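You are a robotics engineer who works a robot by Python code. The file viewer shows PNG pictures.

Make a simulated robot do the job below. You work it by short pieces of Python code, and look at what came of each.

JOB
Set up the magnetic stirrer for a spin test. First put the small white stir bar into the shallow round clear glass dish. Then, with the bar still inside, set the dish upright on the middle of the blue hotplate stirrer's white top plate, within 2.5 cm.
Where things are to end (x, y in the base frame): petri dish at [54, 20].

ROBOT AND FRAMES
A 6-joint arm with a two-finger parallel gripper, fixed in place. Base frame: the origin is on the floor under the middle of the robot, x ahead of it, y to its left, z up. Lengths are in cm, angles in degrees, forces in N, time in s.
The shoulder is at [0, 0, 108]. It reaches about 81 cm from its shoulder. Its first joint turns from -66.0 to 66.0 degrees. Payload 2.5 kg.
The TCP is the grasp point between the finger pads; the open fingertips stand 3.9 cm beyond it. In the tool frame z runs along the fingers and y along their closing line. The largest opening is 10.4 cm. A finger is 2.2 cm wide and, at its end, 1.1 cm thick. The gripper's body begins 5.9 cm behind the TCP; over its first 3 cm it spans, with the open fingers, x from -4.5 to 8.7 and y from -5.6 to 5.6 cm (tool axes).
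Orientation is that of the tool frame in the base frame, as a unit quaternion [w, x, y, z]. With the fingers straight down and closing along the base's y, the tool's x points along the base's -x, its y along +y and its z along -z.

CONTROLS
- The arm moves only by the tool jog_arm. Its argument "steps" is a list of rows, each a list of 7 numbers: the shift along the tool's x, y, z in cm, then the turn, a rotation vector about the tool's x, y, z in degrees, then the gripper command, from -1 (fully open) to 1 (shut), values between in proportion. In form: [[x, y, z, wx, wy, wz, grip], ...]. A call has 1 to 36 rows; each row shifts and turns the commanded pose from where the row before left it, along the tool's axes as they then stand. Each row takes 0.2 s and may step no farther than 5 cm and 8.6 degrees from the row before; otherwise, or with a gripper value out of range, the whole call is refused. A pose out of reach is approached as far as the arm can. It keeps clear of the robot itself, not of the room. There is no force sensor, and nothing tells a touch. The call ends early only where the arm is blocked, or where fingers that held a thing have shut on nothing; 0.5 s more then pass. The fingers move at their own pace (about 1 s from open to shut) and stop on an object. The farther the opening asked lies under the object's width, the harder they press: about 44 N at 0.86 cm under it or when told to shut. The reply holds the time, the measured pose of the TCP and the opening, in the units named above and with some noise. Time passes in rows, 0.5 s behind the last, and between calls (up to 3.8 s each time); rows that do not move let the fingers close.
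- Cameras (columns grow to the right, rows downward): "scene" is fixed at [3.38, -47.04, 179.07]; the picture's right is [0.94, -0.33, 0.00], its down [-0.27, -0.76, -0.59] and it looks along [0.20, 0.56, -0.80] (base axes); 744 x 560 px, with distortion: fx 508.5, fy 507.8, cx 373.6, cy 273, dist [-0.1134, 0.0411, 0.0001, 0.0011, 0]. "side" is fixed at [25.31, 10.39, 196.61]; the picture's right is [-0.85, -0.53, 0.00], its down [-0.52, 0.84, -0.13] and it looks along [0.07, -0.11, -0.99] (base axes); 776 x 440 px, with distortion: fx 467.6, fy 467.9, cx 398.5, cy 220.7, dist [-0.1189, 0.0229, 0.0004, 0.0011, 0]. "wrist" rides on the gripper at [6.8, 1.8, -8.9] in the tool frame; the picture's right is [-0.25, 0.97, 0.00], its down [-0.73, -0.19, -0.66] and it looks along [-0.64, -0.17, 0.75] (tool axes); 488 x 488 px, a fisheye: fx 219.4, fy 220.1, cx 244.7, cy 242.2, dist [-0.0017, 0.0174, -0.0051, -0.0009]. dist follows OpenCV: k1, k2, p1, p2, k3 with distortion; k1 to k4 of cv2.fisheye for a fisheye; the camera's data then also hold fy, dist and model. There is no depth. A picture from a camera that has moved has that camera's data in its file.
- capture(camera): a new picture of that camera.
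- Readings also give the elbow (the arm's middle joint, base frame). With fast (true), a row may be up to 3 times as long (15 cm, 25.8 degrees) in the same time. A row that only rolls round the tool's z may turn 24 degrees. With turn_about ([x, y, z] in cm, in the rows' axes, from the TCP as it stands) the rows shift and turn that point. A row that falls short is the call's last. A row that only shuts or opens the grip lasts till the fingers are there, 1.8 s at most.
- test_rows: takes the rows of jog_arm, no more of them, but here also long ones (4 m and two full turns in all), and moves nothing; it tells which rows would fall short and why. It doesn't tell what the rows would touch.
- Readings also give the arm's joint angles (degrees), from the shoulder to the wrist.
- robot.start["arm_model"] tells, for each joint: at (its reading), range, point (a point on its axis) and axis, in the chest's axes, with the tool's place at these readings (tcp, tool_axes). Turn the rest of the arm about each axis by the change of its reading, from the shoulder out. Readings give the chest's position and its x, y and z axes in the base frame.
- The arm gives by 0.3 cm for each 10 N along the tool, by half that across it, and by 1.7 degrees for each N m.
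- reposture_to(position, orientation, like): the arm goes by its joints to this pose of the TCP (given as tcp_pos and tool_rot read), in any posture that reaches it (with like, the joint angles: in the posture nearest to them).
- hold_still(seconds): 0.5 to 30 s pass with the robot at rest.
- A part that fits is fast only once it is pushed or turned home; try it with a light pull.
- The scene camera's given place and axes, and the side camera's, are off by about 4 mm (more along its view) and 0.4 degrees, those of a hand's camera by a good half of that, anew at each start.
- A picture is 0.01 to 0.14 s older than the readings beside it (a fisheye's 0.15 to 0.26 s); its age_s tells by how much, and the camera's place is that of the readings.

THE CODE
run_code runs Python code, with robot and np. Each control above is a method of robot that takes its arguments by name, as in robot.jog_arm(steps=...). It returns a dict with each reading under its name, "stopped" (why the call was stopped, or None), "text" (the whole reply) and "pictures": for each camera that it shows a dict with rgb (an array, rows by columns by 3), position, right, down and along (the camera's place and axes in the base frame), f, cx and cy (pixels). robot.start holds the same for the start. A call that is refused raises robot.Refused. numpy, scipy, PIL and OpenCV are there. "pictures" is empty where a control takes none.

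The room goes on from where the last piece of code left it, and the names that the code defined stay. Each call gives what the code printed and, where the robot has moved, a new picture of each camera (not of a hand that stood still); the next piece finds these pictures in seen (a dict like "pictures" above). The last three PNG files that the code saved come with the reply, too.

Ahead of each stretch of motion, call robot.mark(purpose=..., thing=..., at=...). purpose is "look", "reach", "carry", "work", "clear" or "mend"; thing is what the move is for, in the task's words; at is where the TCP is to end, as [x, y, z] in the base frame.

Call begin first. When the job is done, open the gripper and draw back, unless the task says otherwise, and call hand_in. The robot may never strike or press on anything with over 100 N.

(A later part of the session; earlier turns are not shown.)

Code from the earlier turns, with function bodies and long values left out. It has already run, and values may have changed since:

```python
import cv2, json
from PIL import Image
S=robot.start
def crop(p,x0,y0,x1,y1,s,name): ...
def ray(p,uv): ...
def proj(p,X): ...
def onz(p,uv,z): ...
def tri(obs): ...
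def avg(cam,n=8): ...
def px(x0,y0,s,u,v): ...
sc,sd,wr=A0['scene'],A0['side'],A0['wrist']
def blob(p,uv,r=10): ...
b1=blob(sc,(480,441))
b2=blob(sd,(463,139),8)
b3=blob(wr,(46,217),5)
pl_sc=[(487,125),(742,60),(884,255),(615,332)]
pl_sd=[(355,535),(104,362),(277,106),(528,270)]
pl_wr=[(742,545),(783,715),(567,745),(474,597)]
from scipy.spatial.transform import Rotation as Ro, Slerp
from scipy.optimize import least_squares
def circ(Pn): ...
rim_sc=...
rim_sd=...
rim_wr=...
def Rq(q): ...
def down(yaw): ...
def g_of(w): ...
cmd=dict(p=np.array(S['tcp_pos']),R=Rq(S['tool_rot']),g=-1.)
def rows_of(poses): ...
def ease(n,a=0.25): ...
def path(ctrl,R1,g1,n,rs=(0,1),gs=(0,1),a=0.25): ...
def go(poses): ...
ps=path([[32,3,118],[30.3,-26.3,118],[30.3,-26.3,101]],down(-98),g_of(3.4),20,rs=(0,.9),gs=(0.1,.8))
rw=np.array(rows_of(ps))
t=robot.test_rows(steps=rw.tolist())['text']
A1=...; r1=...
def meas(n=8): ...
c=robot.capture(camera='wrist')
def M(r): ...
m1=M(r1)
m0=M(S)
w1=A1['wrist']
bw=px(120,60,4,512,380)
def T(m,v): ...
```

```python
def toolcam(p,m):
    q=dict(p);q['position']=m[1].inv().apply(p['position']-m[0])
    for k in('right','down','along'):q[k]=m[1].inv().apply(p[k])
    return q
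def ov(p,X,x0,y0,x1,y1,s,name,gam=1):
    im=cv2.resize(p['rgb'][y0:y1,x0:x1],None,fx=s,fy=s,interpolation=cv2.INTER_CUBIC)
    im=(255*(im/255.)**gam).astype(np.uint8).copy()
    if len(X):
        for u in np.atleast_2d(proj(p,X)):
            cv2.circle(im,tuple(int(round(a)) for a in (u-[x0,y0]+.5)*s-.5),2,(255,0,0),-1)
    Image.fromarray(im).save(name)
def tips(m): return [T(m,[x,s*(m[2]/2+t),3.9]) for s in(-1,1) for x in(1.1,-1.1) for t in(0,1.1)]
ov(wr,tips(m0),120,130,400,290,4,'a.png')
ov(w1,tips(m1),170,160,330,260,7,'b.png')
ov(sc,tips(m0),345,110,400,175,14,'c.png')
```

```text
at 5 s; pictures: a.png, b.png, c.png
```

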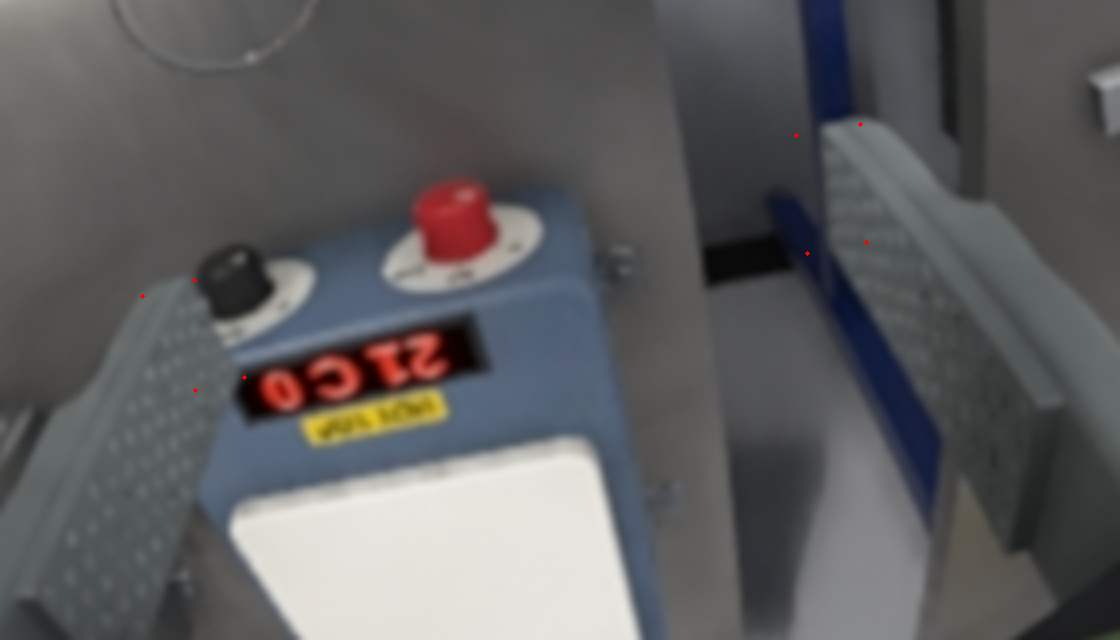

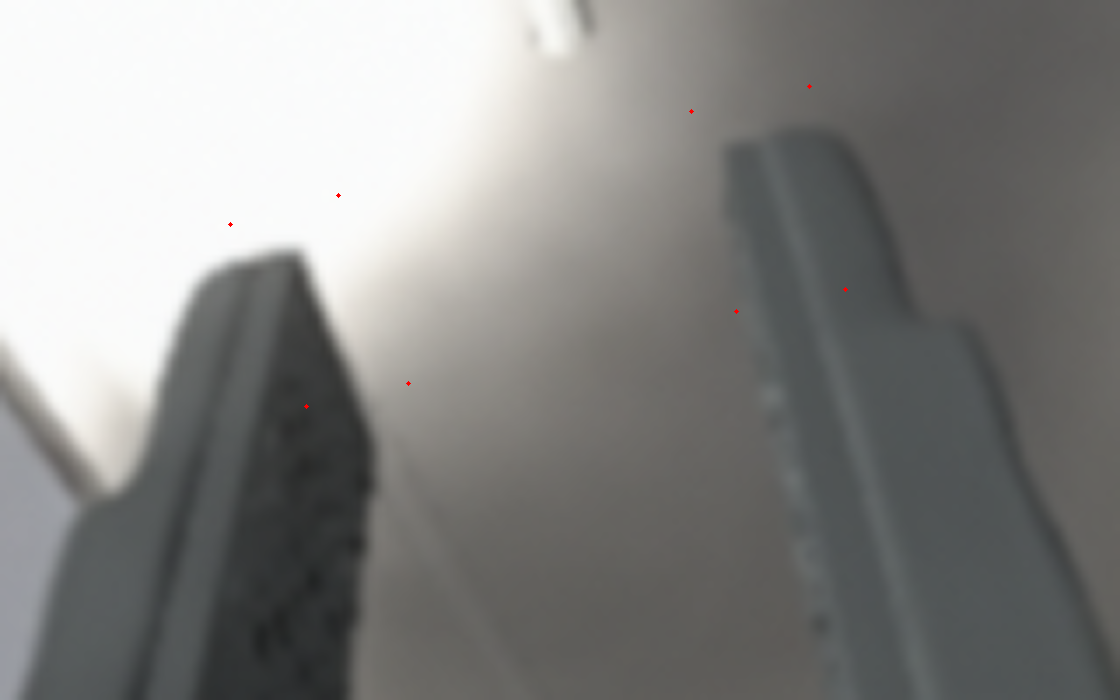

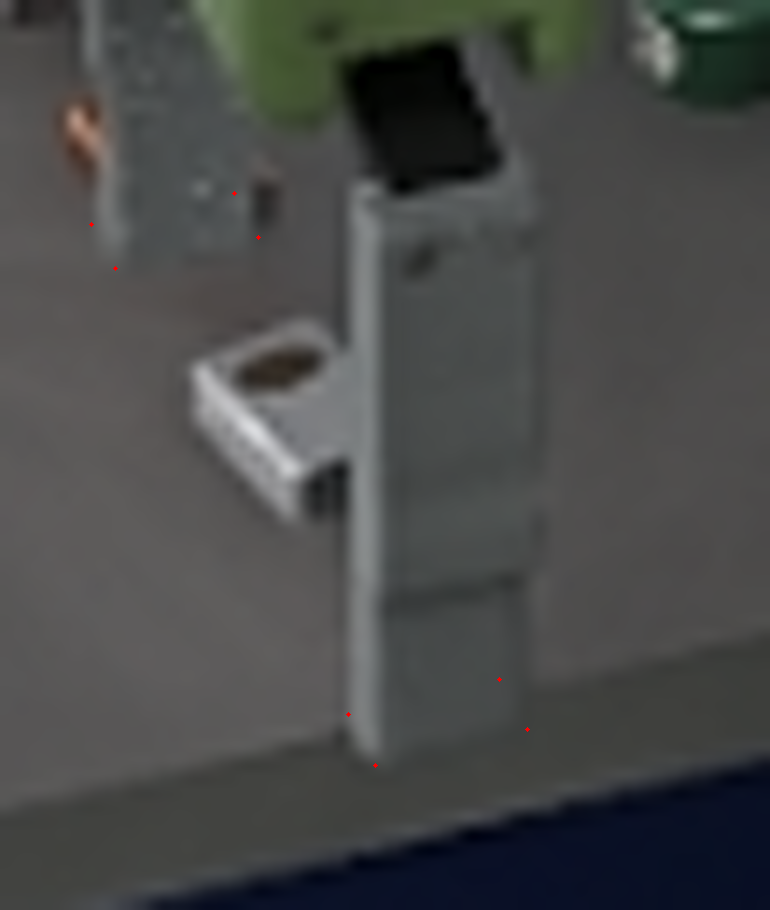

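```python
t0=toolcam(wr,m0);t1=toolcam(w1,m1)
print(t0['along'],t1['along'],t0['right'],t1['right'])
def onx(t,uv,x):
    d=ray(t,uv);return (t['position']+d*(x-t['position'][0])/d[0]).round(2), round(np.degrees(np.arctan2(-d[0],d[2])),2)
for nm,t,uv,x in[('open L tip',t0,px(120,130,4,195,277),1.1),('open R tip',t0,px(120,130,4,824,123),1.1),('open L far',t0,px(120,130,4,237,368),-1.1),('open R far',t0,px(120,130,4,830,240),-1.1),('open L prox',t0,px(120,130,4,38,600),1.1),('open R prox',t0,px(120,130,4,1042,408),1.1),
 ('nar L tip',t0,px(170,160,7,302,250),1.1),('nar R tip',t0,px(170,160,7,726,146),1.1),('nar L far',t0,px(170,160,7,375,435),-1.1),('nar L prox',t0,px(120,60,4,283,938),1.1),('nar R prox',t0,px(120,60,4,700,868),1.1)]:
    print(nm,onx(t,uv,x))
ov(wr,[],70,185,200,340,6,'a.png',.7)
ov(wr,[],310,145,450,300,6,'b.png',.7)
ov(w1,[],140,165,360,335,5,'c.png',.7)
```

```text
[-0.63437602 -0.16857797  0.75439805] [-0.63394175 -0.16905892  0.75466329] [-2.56532712e-01  9.66489645e-01  3.22356933e-04] [-0.25528624  0.9668297   0.00223467]
open L tip (array([ 1.1 , -5.2 ,  4.01]), np.float64(23.56))
open R tip (array([1.1 , 5.76, 4.19]), np.float64(23.26))
open L far (array([-1.1 , -5.45,  4.3 ]), np.float64(30.63))
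open R far (array([-1.1 ,  5.7 ,  4.18]), np.float64(30.85))
open L prox (array([ 1.1 , -5.19, -3.25]), np.float64(44.64))
open R prox (array([ 1.1 ,  5.7 , -3.21]), np.float64(44.46))
nar L tip (array([ 1.1 , -1.65,  2.65]), np.float64(25.97))
nar R tip (array([1.1 , 2.07, 2.72]), np.float64(25.84))
nar L far (array([-1.1 , -1.73,  2.88]), np.float64(33.54))
nar L prox (array([ 1.1 , -1.67, -4.49]), np.float64(51.56))
nar R prox (array([ 1.1 ,  2.03, -4.45]), np.float64(51.34))
at 5 s; pictures: a.png, b.png, c.png
```

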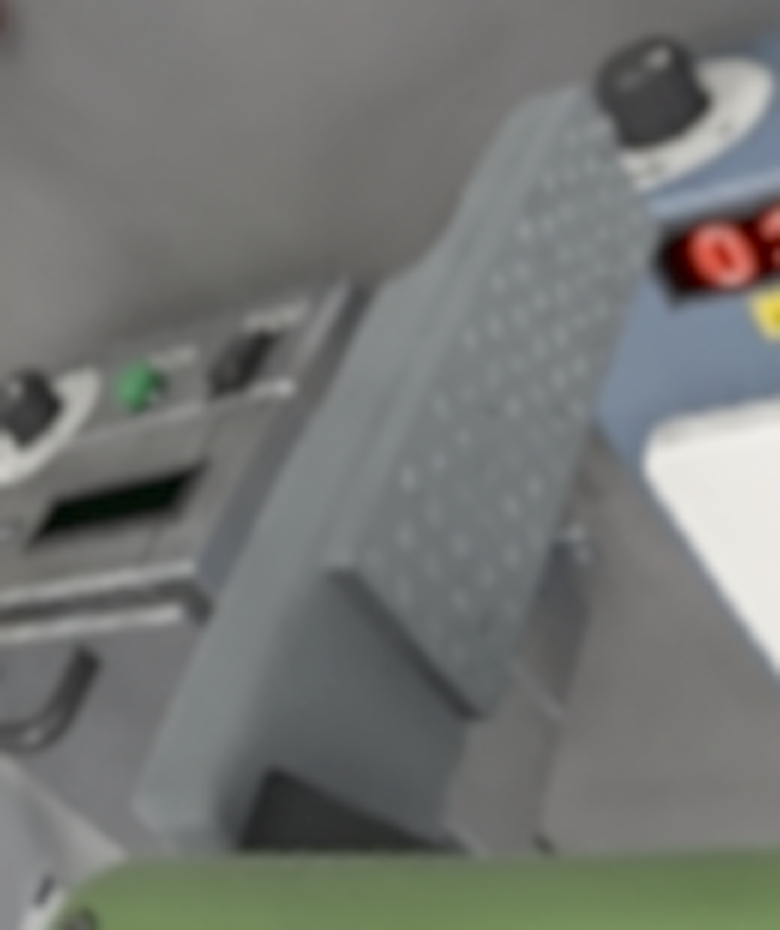

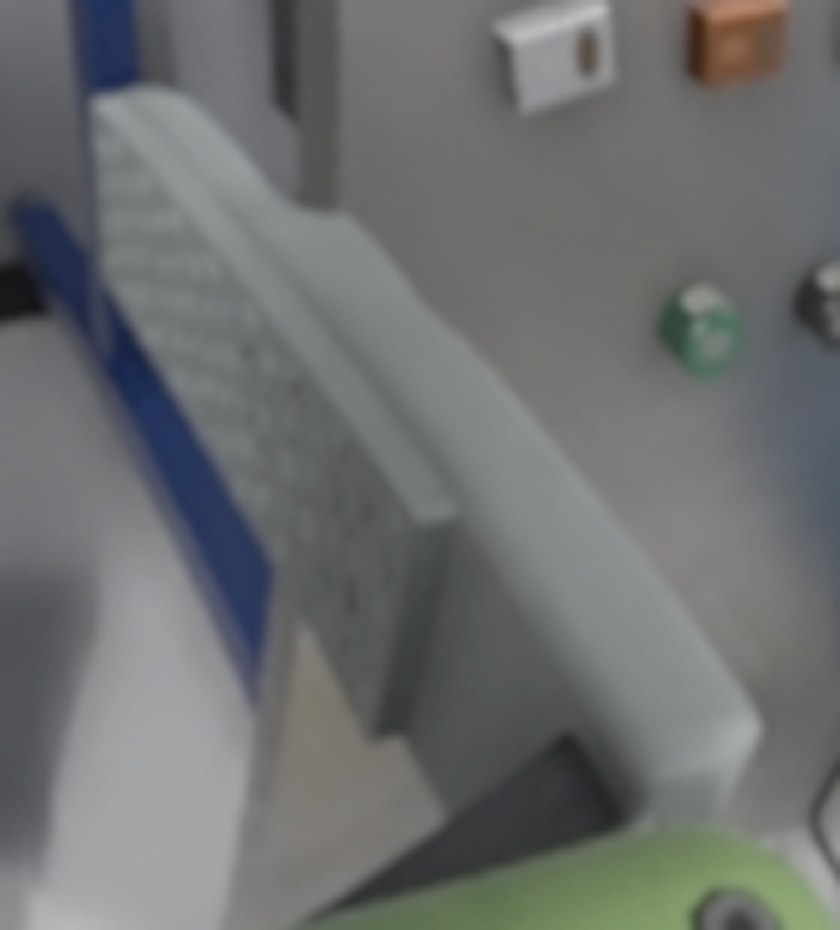

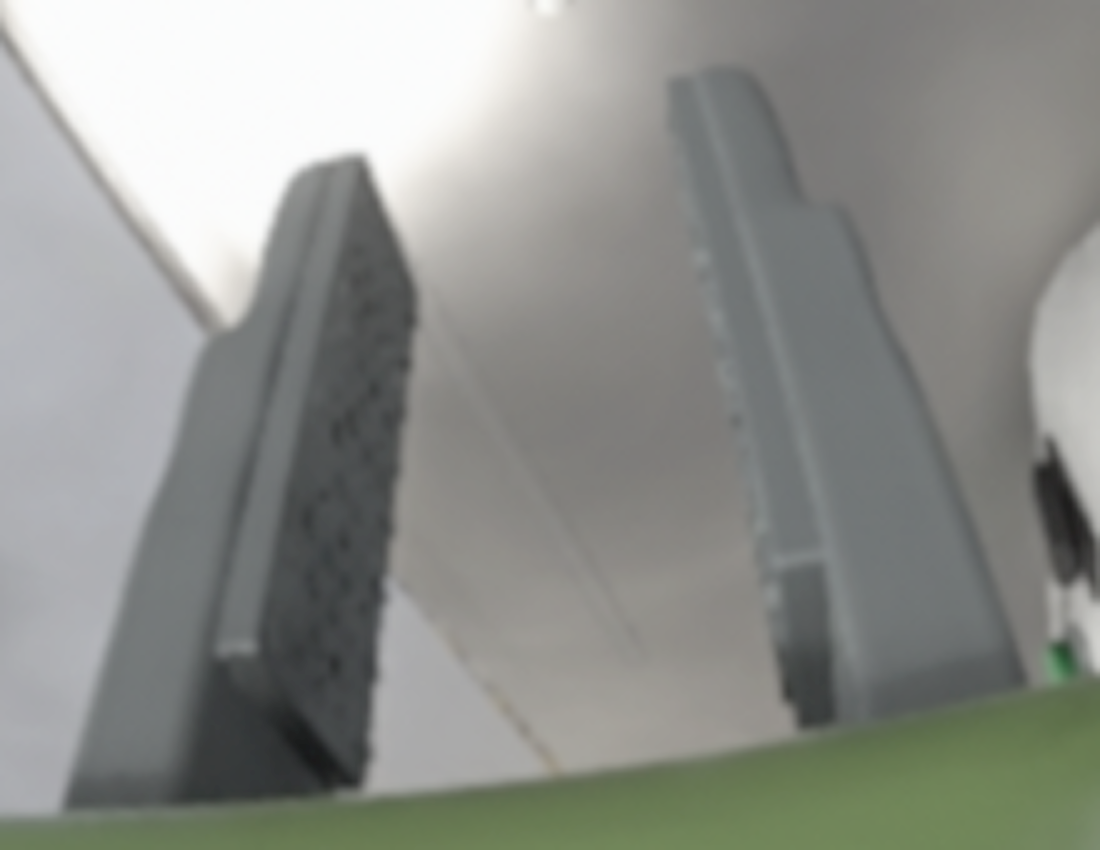

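```python
D=down(0)*m0[1].inv()
print(m0[0]+D.apply(cmd['p']-m0[0]),((D*cmd['R']).inv()*m1[1]).as_rotvec(degrees=True))
cmd['p']=np.array([30.15,-26.47,101.0]);cmd['R']=Ro.concatenate([D*cmd['R'],m1[1]]).mean()
robot.mark(purpose='reach',thing='stir bar',at=[30.3,-26.2,92.3])
r2=go(path([[30.28,-26.2,95.0]],down(-100),g_of(2.0),5))
m2=M(r2)
A2={c:avg(c,6) for c in('scene','side','wrist')};w2=A2['wrist']
print(m2[1].inv().apply(w2['position']-m2[0]))
ov(w2,[],200,150,310,250,9,'a.png')
ov(w2,[],170,250,340,335,6,'b.png',.7)
ov(A2['scene'],[],450,390,540,470,10,'c.png')
```

```text
[ 30.22262885 -26.33688837 101.11425952] [ 0.27960428 -0.07558776 -0.08798103]
clock: 6.5
tcp_pos: [30.22, -26.1, 95.05]
tool_rot: [-0.002, 0.765, 0.644, 0.001]
width: 1.91
joint angles: [40.8, 32.5, 0.0, 106.0, -12.4, 48.4, 46.3]
elbow: [15.37, -12.99, 134.41]
joints allow a turn about the tool's z of: [120.0, -220.0]
chest position: [-0.1, -0.03, 107.96]
chest axes: [[1.0, 0.0, 0.0], [0.0, 1.0, 0.0], [0.0, 0.0, 1.0]]
stopped None cmd [ 30.28 -26.2   95.  ] rot err [ 0.1   0.24 -0.18]
[ 7.04784585  1.73439775 -8.94422346]
at 7 s; pictures: scene, wrist, side, a.png, b.png, c.png
```

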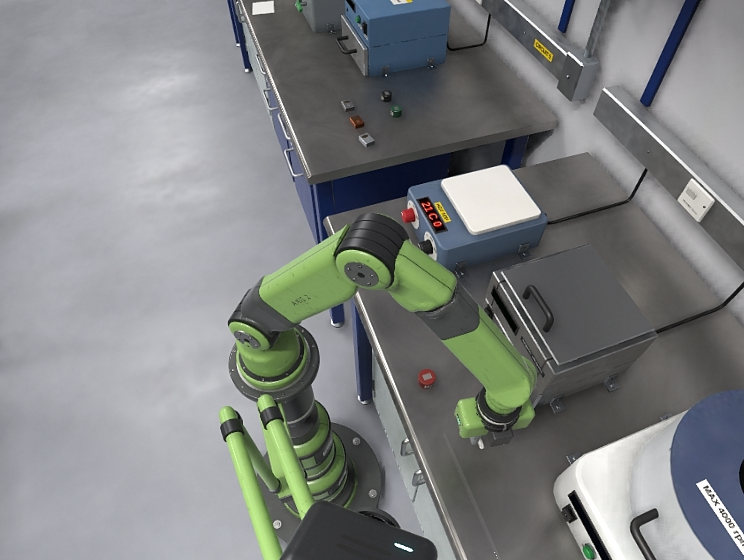

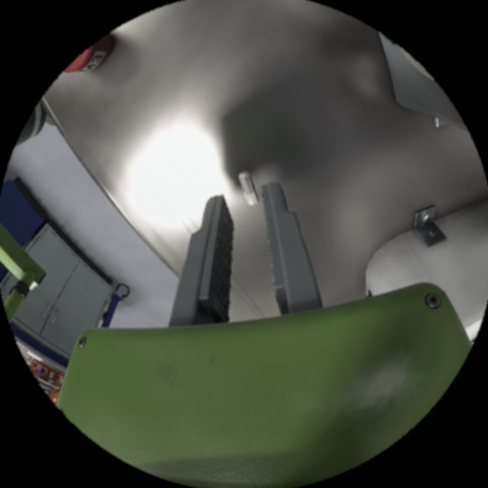

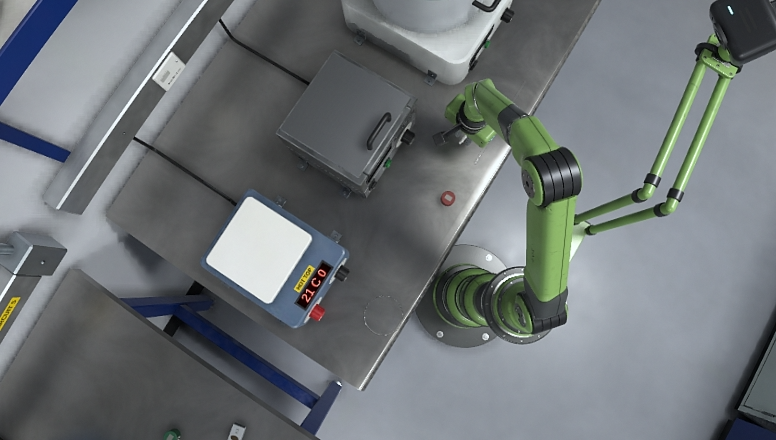

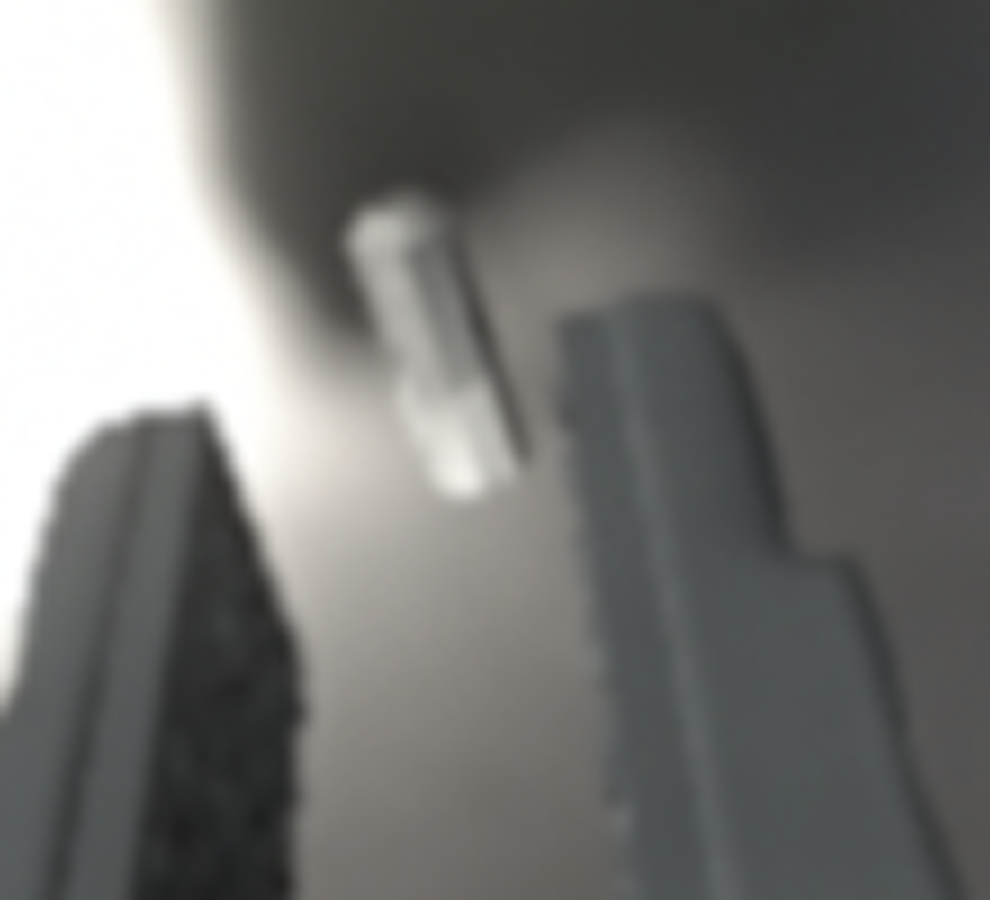

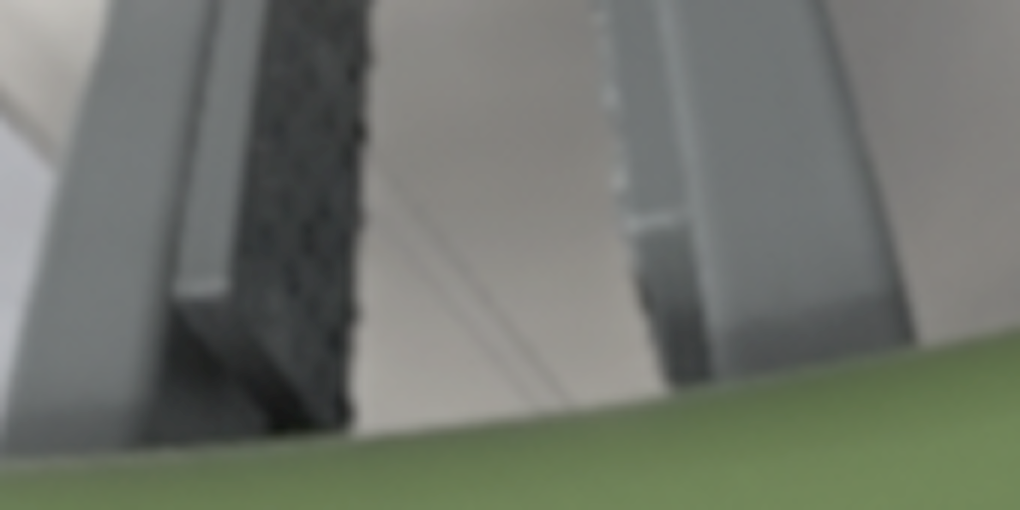

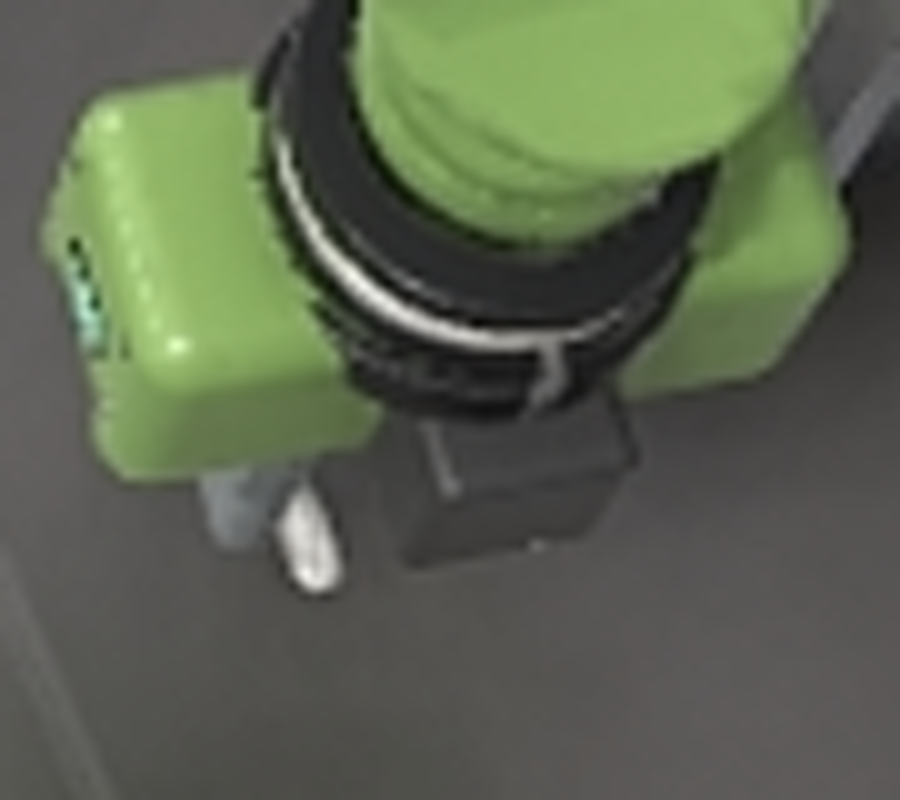

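```python
for nm,uv,x in[('L tip',px(200,150,9,207,402),1.1),('R tip',px(200,150,9,559,318),1.1),('L far',px(200,150,9,303,650),-1.1),('L prox',px(170,250,6,228,290),1.1),('R prox',px(170,250,6,630,225),1.1)]:print(nm,onx(t0,uv,x))
bw2=px(200,150,9,436,347)
print(tri([(w1,bw),(w2,bw2)]),tri([(w1,bw),(w2,bw2),(sc,b1),(sd,b2)]))
def cr(p,x0,y0,n,s,gam=.7):
    im=cv2.resize(p['rgb'][y0:y0+n,x0:x0+n],None,fx=s,fy=s,interpolation=cv2.INTER_CUBIC);return (255*(im/255.)**gam).astype(np.uint8)
Image.fromarray(np.vstack([np.hstack([cr(w1,372,168,50,10),cr(w2,405,200,50,10)]),np.hstack([cr(sd,408,52,50,10),cr(sc,548,438,50,10)])])).save('a.png')
Image.fromarray(np.vstack([np.hstack([cr(w1,345,55,70,8),cr(w2,380,70,70,8)]),np.hstack([cr(sd,380,70,70,8),cr(sc,505,360,70,8)])])).save('b.png')
```

```text
L tip (array([ 1.1 , -1.01,  2.45]), np.float64(26.35))
R tip (array([1.1 , 1.36, 2.46]), np.float64(26.33))
L far (array([-1.1 , -1.01,  2.62]), np.float64(34.14))
L prox (array([ 1.1 , -0.96, -4.75]), np.float64(53.23))
R prox (array([ 1.1 ,  1.34, -4.72]), np.float64(53.06))
(array([ 30.35, -26.23,  89.63]), [array([-0.4, -0. ]), array([0.6, 0. ])]) (array([ 30.43, -26.2 ,  89.97]), [array([0.3, 0.5]), array([1.5, 1.5]), array([-0.9, -0. ]), array([-0.5,  0.3])])
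at 7 s; pictures: a.png, b.png
```

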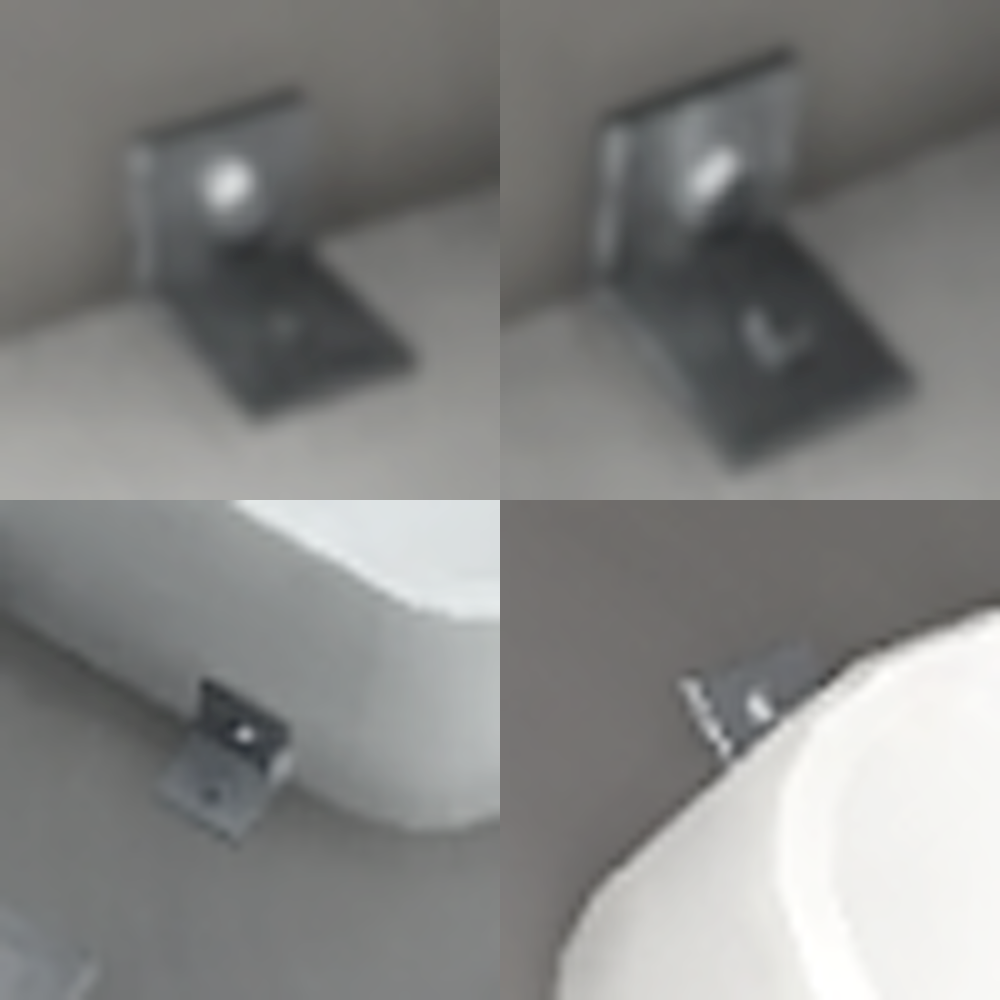

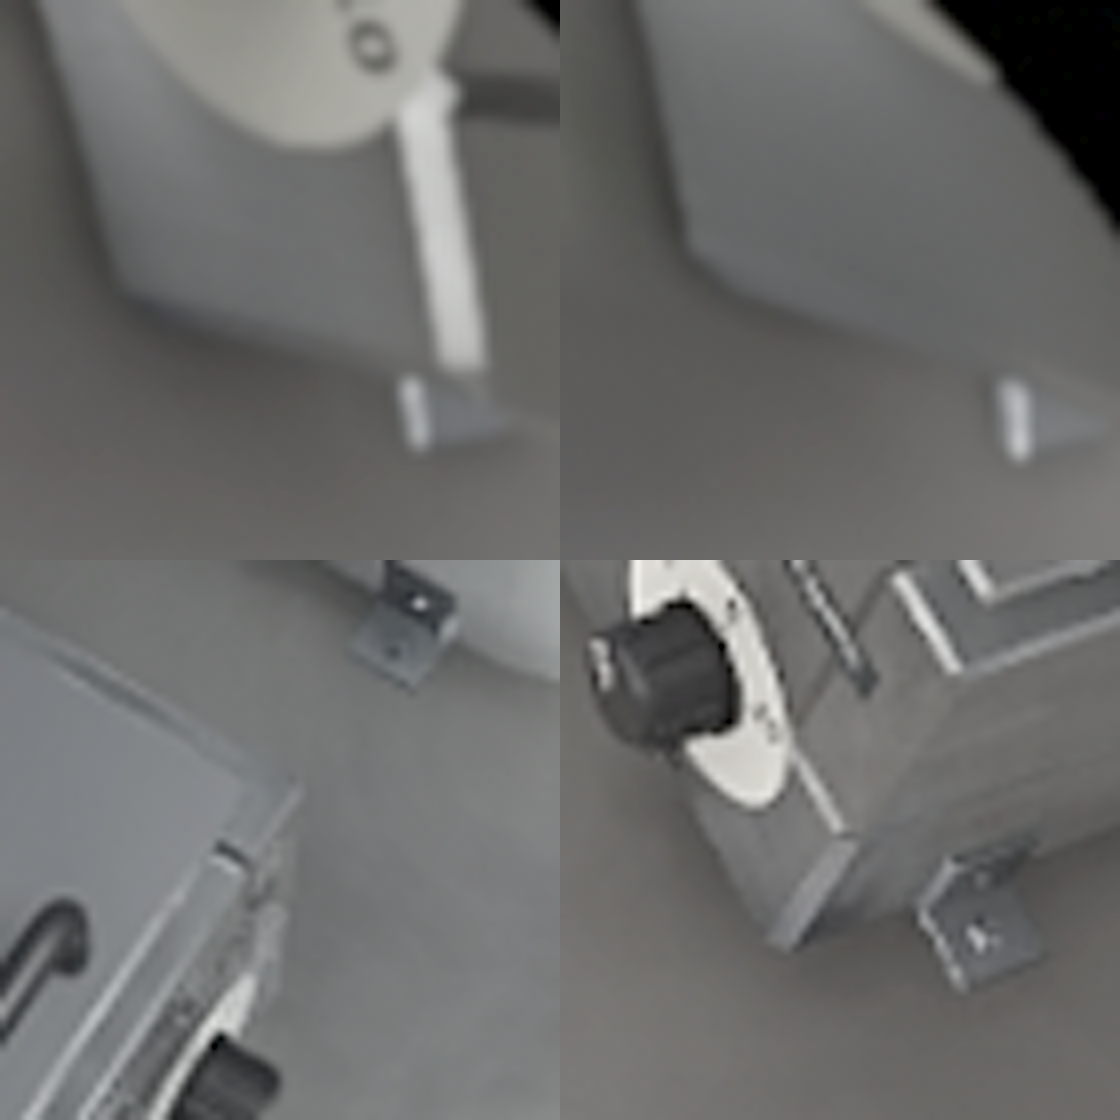

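```python
cams={'sc':sc,'sd':sd}
ms={'w0':m0,'w1':m1,'w2':m2};ws={'w0':wr,'w1':w1,'w2':w2}
tc=dict(t0);tc['position']=np.array([6.8,1.8,-8.93])
Rtc=Ro.concatenate([Ro.from_matrix(np.array([toolcam(ws[k],ms[k])[a] for a in('right','down','along')]).T) for k in ms]).mean()
for i,a in enumerate(('right','down','along')):tc[a]=Rtc.as_matrix()[:,i]
def fuse(k):
    p=ws[k];Rc=Ro.from_matrix(np.array([p[a] for a in('right','down','along')]).T)*Rtc.inv()
    pc=p['position']-Rc.apply(tc['position'])
    print(k,pc.round(2),ms[k][0],(Rc.inv()*ms[k][1]).as_rotvec(degrees=True).round(2))
    return ((pc+ms[k][0])/2,Ro.concatenate([Rc,ms[k][1]]).mean(),ms[k][2])
mf={k:fuse(k) for k in ms}
F={'bar':{'sc':b1,'sd':b2,'w0':b3,'w1':px(225,130,16,360,398),'w2':bw2},
'F1':{'w1':px(372,168,10,140,146),'w2':px(405,200,10,112,126),'sd':px(408,52,10,238,345),'sc':px(548,438,10,186,180)},
'F2':{'w1':px(372,168,10,308,100),'w2':px(405,200,10,298,60),'sd':px(408,52,10,158,295),'sc':px(548,438,10,310,142)},
'F3':{'w1':px(372,168,10,255,424),'w2':px(405,200,10,237,474),'sd':px(408,52,10,290,225)},
'F4':{'w1':px(372,168,10,420,368),'w2':px(405,200,10,418,386),'sd':px(408,52,10,206,175)},
'O1':{'w1':px(345,55,8,422,450),'w2':px(380,70,8,462,462),'sc':px(505,360,8,403,428)},
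'cap':{'w1':px(95,10,12,322,376),'sc':px(400,350,4,108,106),'sd':px(400,70,6,291,767),'w0':px(20,60,3,120,390)}}
for i in range(4):F['pl%d'%i]={'sc':px(320,150,4,*pl_sc[i]),'sd':px(180,170,4,*pl_sd[i]),'w0':px(20,60,3,*pl_wr[i])}
FG=[(10.38,-1,1,0,px(120,130,4,195,277)),(10.38,1,1,0,px(120,130,4,824,123)),(10.38,-1,-1,0,px(120,130,4,237,368)),(10.38,-1,1,1,px(120,130,4,38,600)),(10.38,1,1,1,px(310,145,6,420,518)),(10.38,1,-1,1,px(310,145,6,370,738)),(10.38,-1,-1,1,px(70,185,6,488,712)),
(3.36,-1,1,0,px(170,160,7,302,250)),(3.36,1,1,0,px(170,160,7,726,146)),(3.36,-1,-1,0,px(170,160,7,375,435)),(3.36,-1,1,1,px(120,60,4,283,938)),(3.36,1,1,1,px(120,60,4,700,868)),
(1.95,-1,1,0,px(200,150,9,207,402)),(1.95,1,1,0,px(200,150,9,559,318)),(1.95,-1,-1,0,px(200,150,9,303,650)),(1.95,-1,1,1,px(170,250,6,228,290)),(1.95,1,1,1,px(170,250,6,630,225))]
RIM={'sc':rim_sc,'sd':rim_sd,'w0':rim_wr}
def pert(p,d):
    q=dict(p);q['position']=p['position']+d[:3];R=Ro.from_rotvec(d[3:],degrees=True)
    for a in('right','down','along'):q[a]=R.apply(p[a])
    return q
def place(t,m):
    q=dict(t);q['position']=T(m,t['position'])
    for a in('right','down','along'):q[a]=m[1].apply(t[a])
    return q
def BA():
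    names=list(F);wk=list(mf)
    def un(x):
        C={'sc':pert(sc,x[:6]),'sd':pert(sd,x[6:12])};t=pert(tc,x[12:18]);i=18;mm={}
        for k in wk:
            d=x[i:i+6];i+=6;mm[k]=(mf[k][0]+d[:3],Ro.from_rotvec(d[3:],degrees=True)*mf[k][1],mf[k][2]);C[k]=place(t,mm[k])
        return C,t,mm,x[i:i+5],x[i+5:i+9],x[i+9:].reshape(-1,3)
    sig=np.r_[[.3]*3,[.3]*3,[.3]*3,[.3]*3,[.18]*3,[.2]*3,np.tile([.05]*3+[.1]*3,len(wk))]
    g0=np.array([1.1,3.9,.36,.12,7.1]);gs=np.array([.08,.05,.05,.15,1])
    def res(x):
        C,t,mm,g,dsh,X=un(x);r=[x[:len(sig)]/sig,(g-g0)/gs]
        for n,Xn in zip(names,X):
            for k,uv in F[n].items():r.append((proj(C[k],Xn)-uv)/(.8 if n[:2]=='pl' else .4))
        Xf=[[sx*g[0],s*(w/2+g[3]),g[1]-g[2]*(10.4-w)/2-pr*g[4]] for w,s,sx,pr,uv in FG]
        r.append(((proj(t,Xf)-np.array([f[4] for f in FG]))/.8).ravel())
        for k,uv in RIM.items():
            Q=onz(C[k],uv,dsh[2]);r.append((np.hypot(Q[:,0]-dsh[0],Q[:,1]-dsh[1])-dsh[3])/(np.linalg.norm(C[k]['position']-dsh[:3])/C[k]['f']*.8))
        return np.concatenate(r)
    C0={**cams,**ws}
    x0=np.r_[np.zeros(len(sig)),g0,24.5,18.1,91,4.4,np.concatenate([tri([(C0[k],uv) for k,uv in F[n].items()])[0] for n in names])]
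    s=least_squares(res,x0,loss='soft_l1',f_scale=2);sd_=np.sqrt(np.diag(np.linalg.inv(s.jac.T@s.jac)))
    C,t,mm,g,dsh,X=un(s.x);L=len(sig)
    print('rms',np.sqrt(np.mean(s.fun**2)),'cam',s.x[:L].reshape(-1,6).round(2),'g',g.round(3),'dish',dsh.round(2),sd_[L+5:L+9].round(2))
    for n,a,b in zip(names,X,sd_[L+9:].reshape(-1,3)):print(n,a.round(2),b.round(2))
    return C,t,mm,g,dsh,dict(zip(names,X))
C,tcal,mm,g,dsh,X=BA()
print('bar in tool',mm['w2'][1].inv().apply(X['bar']-mm['w2'][0]))
E=onz(C['w2'],[px(200,150,9,392,197),px(200,150,9,477,497),px(200,150,9,375,320),px(200,150,9,468,295)],X['bar'][2]);print(mm['w2'][1].inv().apply(E-mm['w2'][0]))
```

```text
w0 [ 28.6   29.17 117.86] [ 28.57  29.12 117.81] [ 0.   -0.03 -0.04]
w1 [ 30.06 -26.42 101.06] [ 30.16 -26.55 101.01] [-0.1  -0.08  0.03]
w2 [ 30.21 -25.87  95.08] [ 30.22 -26.1   95.05] [0.1  0.11 0.01]
rms 0.4666769215841281 cam [[-0.04  0.08 -0.09  0.13  0.03  0.06]
 [-0.07  0.04  0.27  0.01  0.04  0.15]
 [-0.24 -0.18  0.14 -0.01 -0.07  0.03]
 [ 0.01  0.   -0.02  0.06 -0.01  0.05]
 [-0.01  0.04 -0.02  0.03  0.03 -0.01]
 [-0.   -0.05  0.03 -0.02 -0.02 -0.01]] g [1.02  3.894 0.361 0.149 7.02 ] dish [24.33 18.21 91.31  4.37] [0.09 0.07 0.16 0.03]
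bar [ 30.3  -26.11  90.57] [0.05 0.07 0.14]
F1 [ 43.54 -33.73  90.37] [0.08 0.11 0.14]
F2 [ 45.97 -33.89  90.27] [0.09 0.11 0.15]
F3 [ 43.64 -35.94  92.85] [0.1  0.15 0.16]
F4 [ 46.04 -36.02  92.73] [0.12 0.15 0.16]
O1 [ 45.67 -26.16  90.53] [0.12 0.09 0.17]
cap [ 25.88 -12.03  92.27] [0.06 0.07 0.13]
pl0 [45.91 28.41 99.17] [0.19 0.13 0.26]
pl1 [62.31 28.31 99.55] [0.23 0.15 0.27]
pl2 [62.01 11.8  99.67] [0.2  0.15 0.25]
pl3 [45.83 11.91 99.21] [0.15 0.13 0.22]
bar in tool [-0.07650027  0.0988707   4.52330049]
[[ 1.20376593  0.09781075  4.52690916]
 [-1.42521537  0.08190024  4.51950938]
 [ 0.27320407 -0.28345016  4.52450799]
 [ 0.298551    0.43537828  4.5241621 ]]
at 7 s; pictures: none, as the robot has not moved
```

```python
cmd['p']=np.array([30.23,-26.06,95.07])
r3=go(path([[30.3,-26.11,92.52]],down(-100),cmd['g'],4))
m3=M(r3);w3=avg('wrist',6);ms['w3']=m3;ws['w3']=w3;mf['w3']=fuse('w3')
ov(place(dict(tcal,rgb=w3['rgb']),mf['w3']),[X['bar']],200,150,310,250,9,'a.png')
ov(place(dict(tcal,rgb=w3['rgb']),mf['w3']),[X[k] for k in('F1','F2','F3','F4')],420,220,480,280,10,'b.png',.7)
```

```text
clock: 7.7
tcp_pos: [30.32, -26.23, 92.54]
tool_rot: [-0.002, 0.765, 0.644, 0.001]
width: 1.91
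joint angles: [40.8, 35.8, 0.0, 107.0, -11.0, 43.4, 47.6]
elbow: [16.31, -14.0, 133.05]
joints allow a turn about the tool's z of: [120.0, -220.0]
chest position: [-0.1, -0.03, 107.96]
chest axes: [[1.0, 0.0, 0.0], [0.0, 1.0, 0.0], [0.0, 0.0, 1.0]]
stopped None cmd [ 30.3  -26.11  92.52] rot err [ 0.1   0.24 -0.18]
w3 [ 30.41 -26.09  92.43] [ 30.32 -26.23  92.54] [ 0.07 -0.03  0.09]
at 8 s; pictures: scene, wrist, side, a.png, b.png
```

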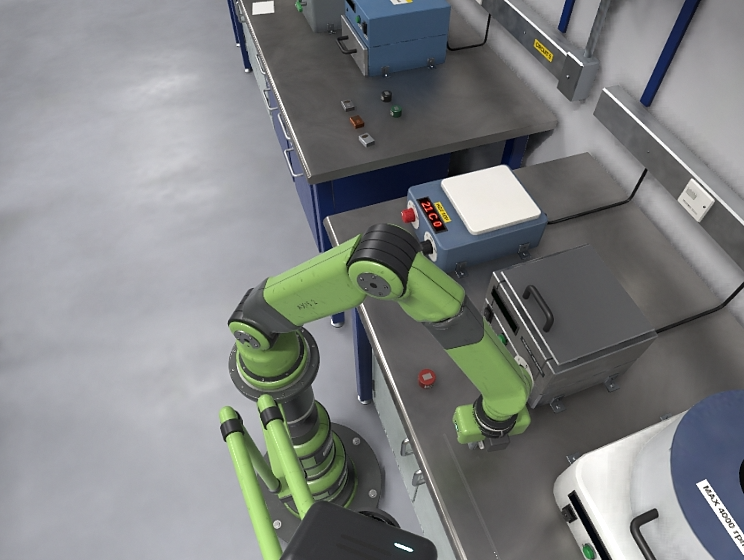

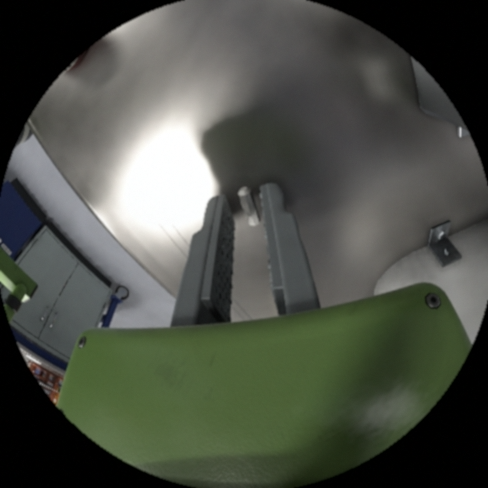

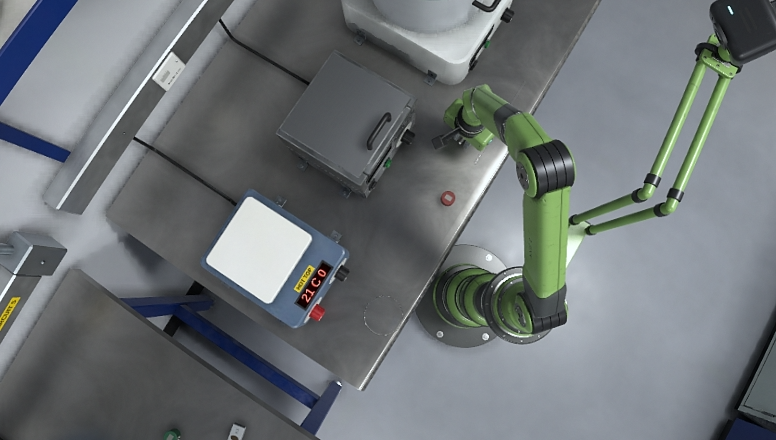

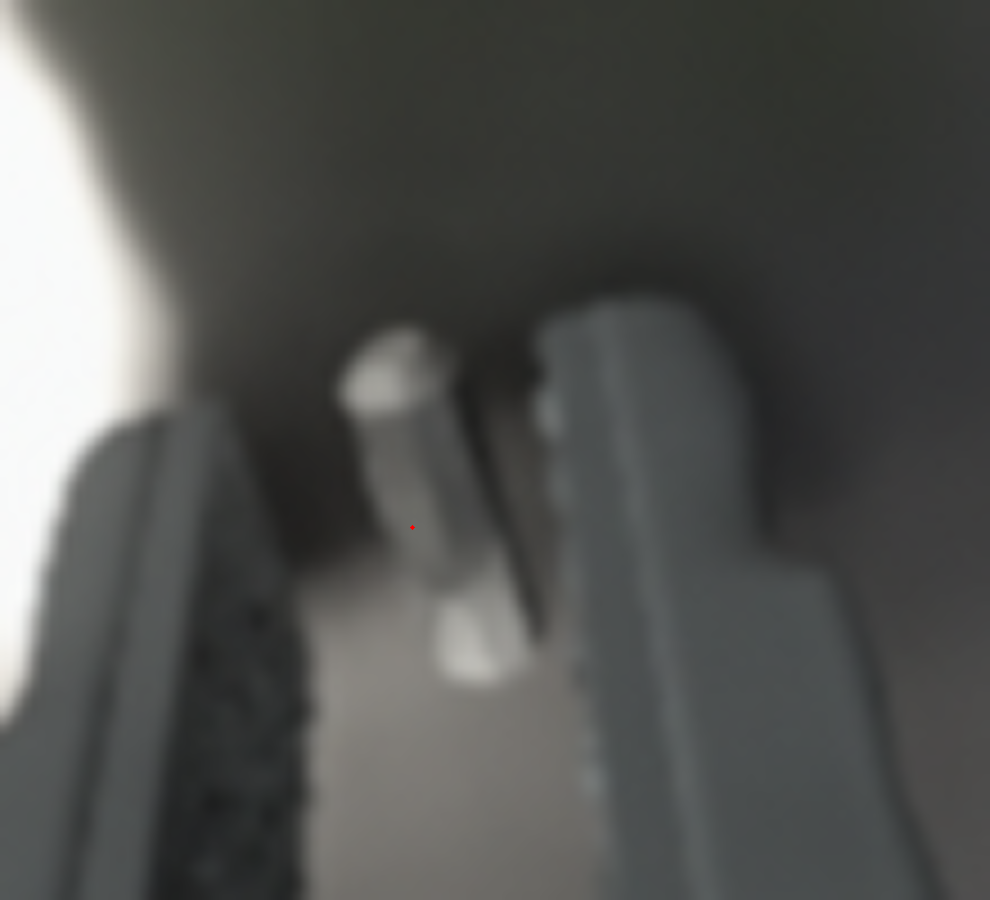

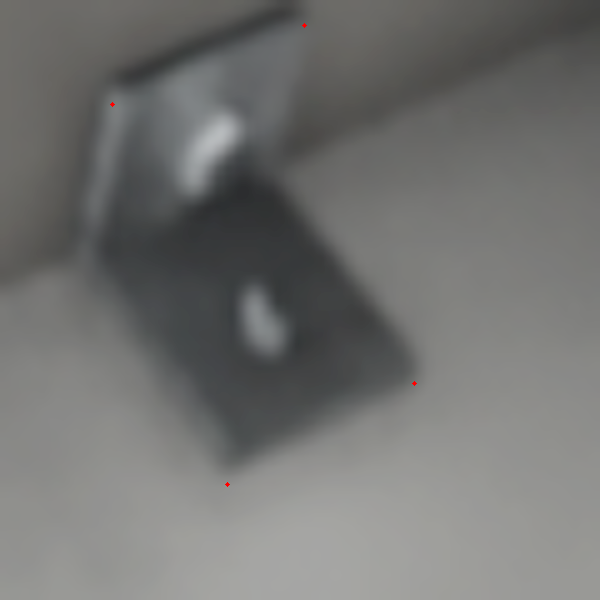

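```python
w3b=avg('wrist',6);print(w3b['position'],w3['position'],w3b['age_s'])
ov(w3b,[],200,150,310,250,9,'a.png',.7)
ov(w3b,[],420,220,480,280,10,'b.png',.7)
ov(avg('scene',6),[],455,415,515,465,16,'c.png',.8)
```

```text
[ 33.33 -19.73 101.39] [ 33.33 -19.73 101.39] 0.201
at 8 s; pictures: a.png, b.png, c.png
```

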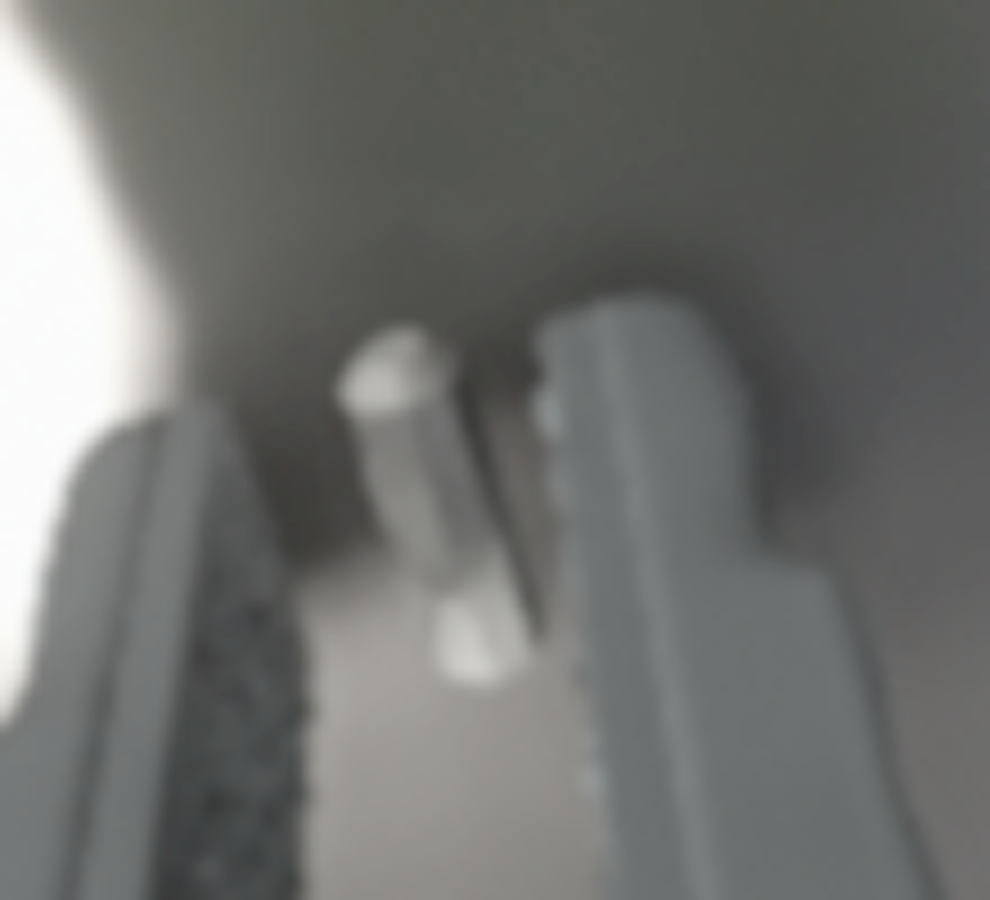

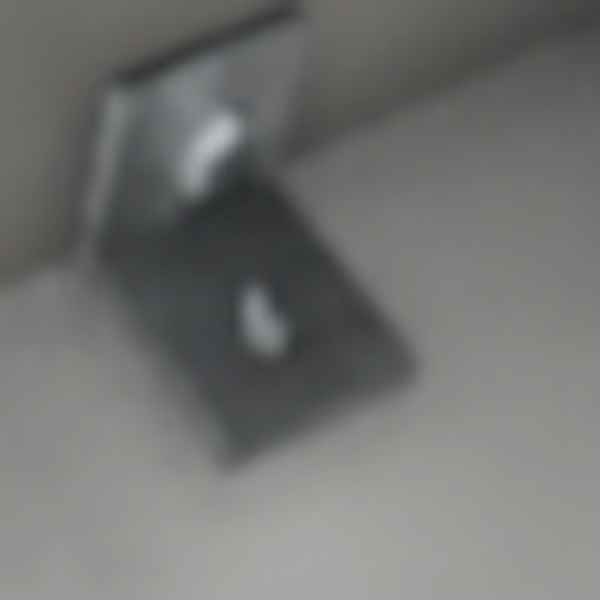

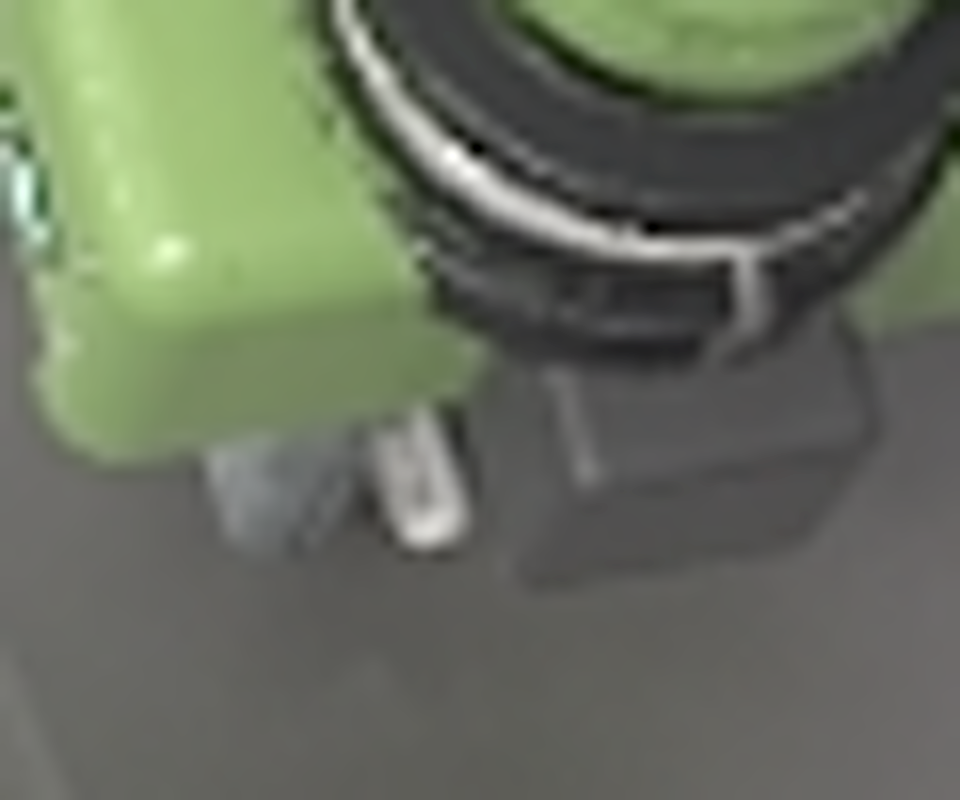

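```python
p=cmd['p'].copy();R=cmd['R']
r4=go([(p-[0,0,.09],R,g_of(1.4)),(p-[0,0,.2],R,g_of(.25)),(p-[0,0,.22],R,g_of(.25)),(p-[0,0,.22],R,g_of(.25))])
w4=avg('wrist',6);ms['w4']=M(r4);ws['w4']=w4;fuse('w4')
ov(w4,[],200,150,310,250,9,'a.png',.7)
```

```text
clock: 8.9
tcp_pos: [30.25, -26.1, 92.44]
tool_rot: [-0.002, 0.765, 0.644, 0.001]
width: 0.78
joint angles: [40.8, 36.0, 0.0, 106.8, -11.0, 43.4, 47.7]
elbow: [16.5, -14.07, 133.28]
joints allow a turn about the tool's z of: [120.0, -220.0]
chest position: [-0.1, -0.03, 107.96]
chest axes: [[1.0, 0.0, 0.0], [0.0, 1.0, 0.0], [0.0, 0.0, 1.0]]
stopped None cmd [ 30.3  -26.11  92.3 ] rot err [ 0.1   0.24 -0.18]
w4 [ 30.45 -26.22  92.33] [ 30.25 -26.1   92.44] [0.13 0.12 0.08]
at 9 s; pictures: scene, wrist, side, a.png
```

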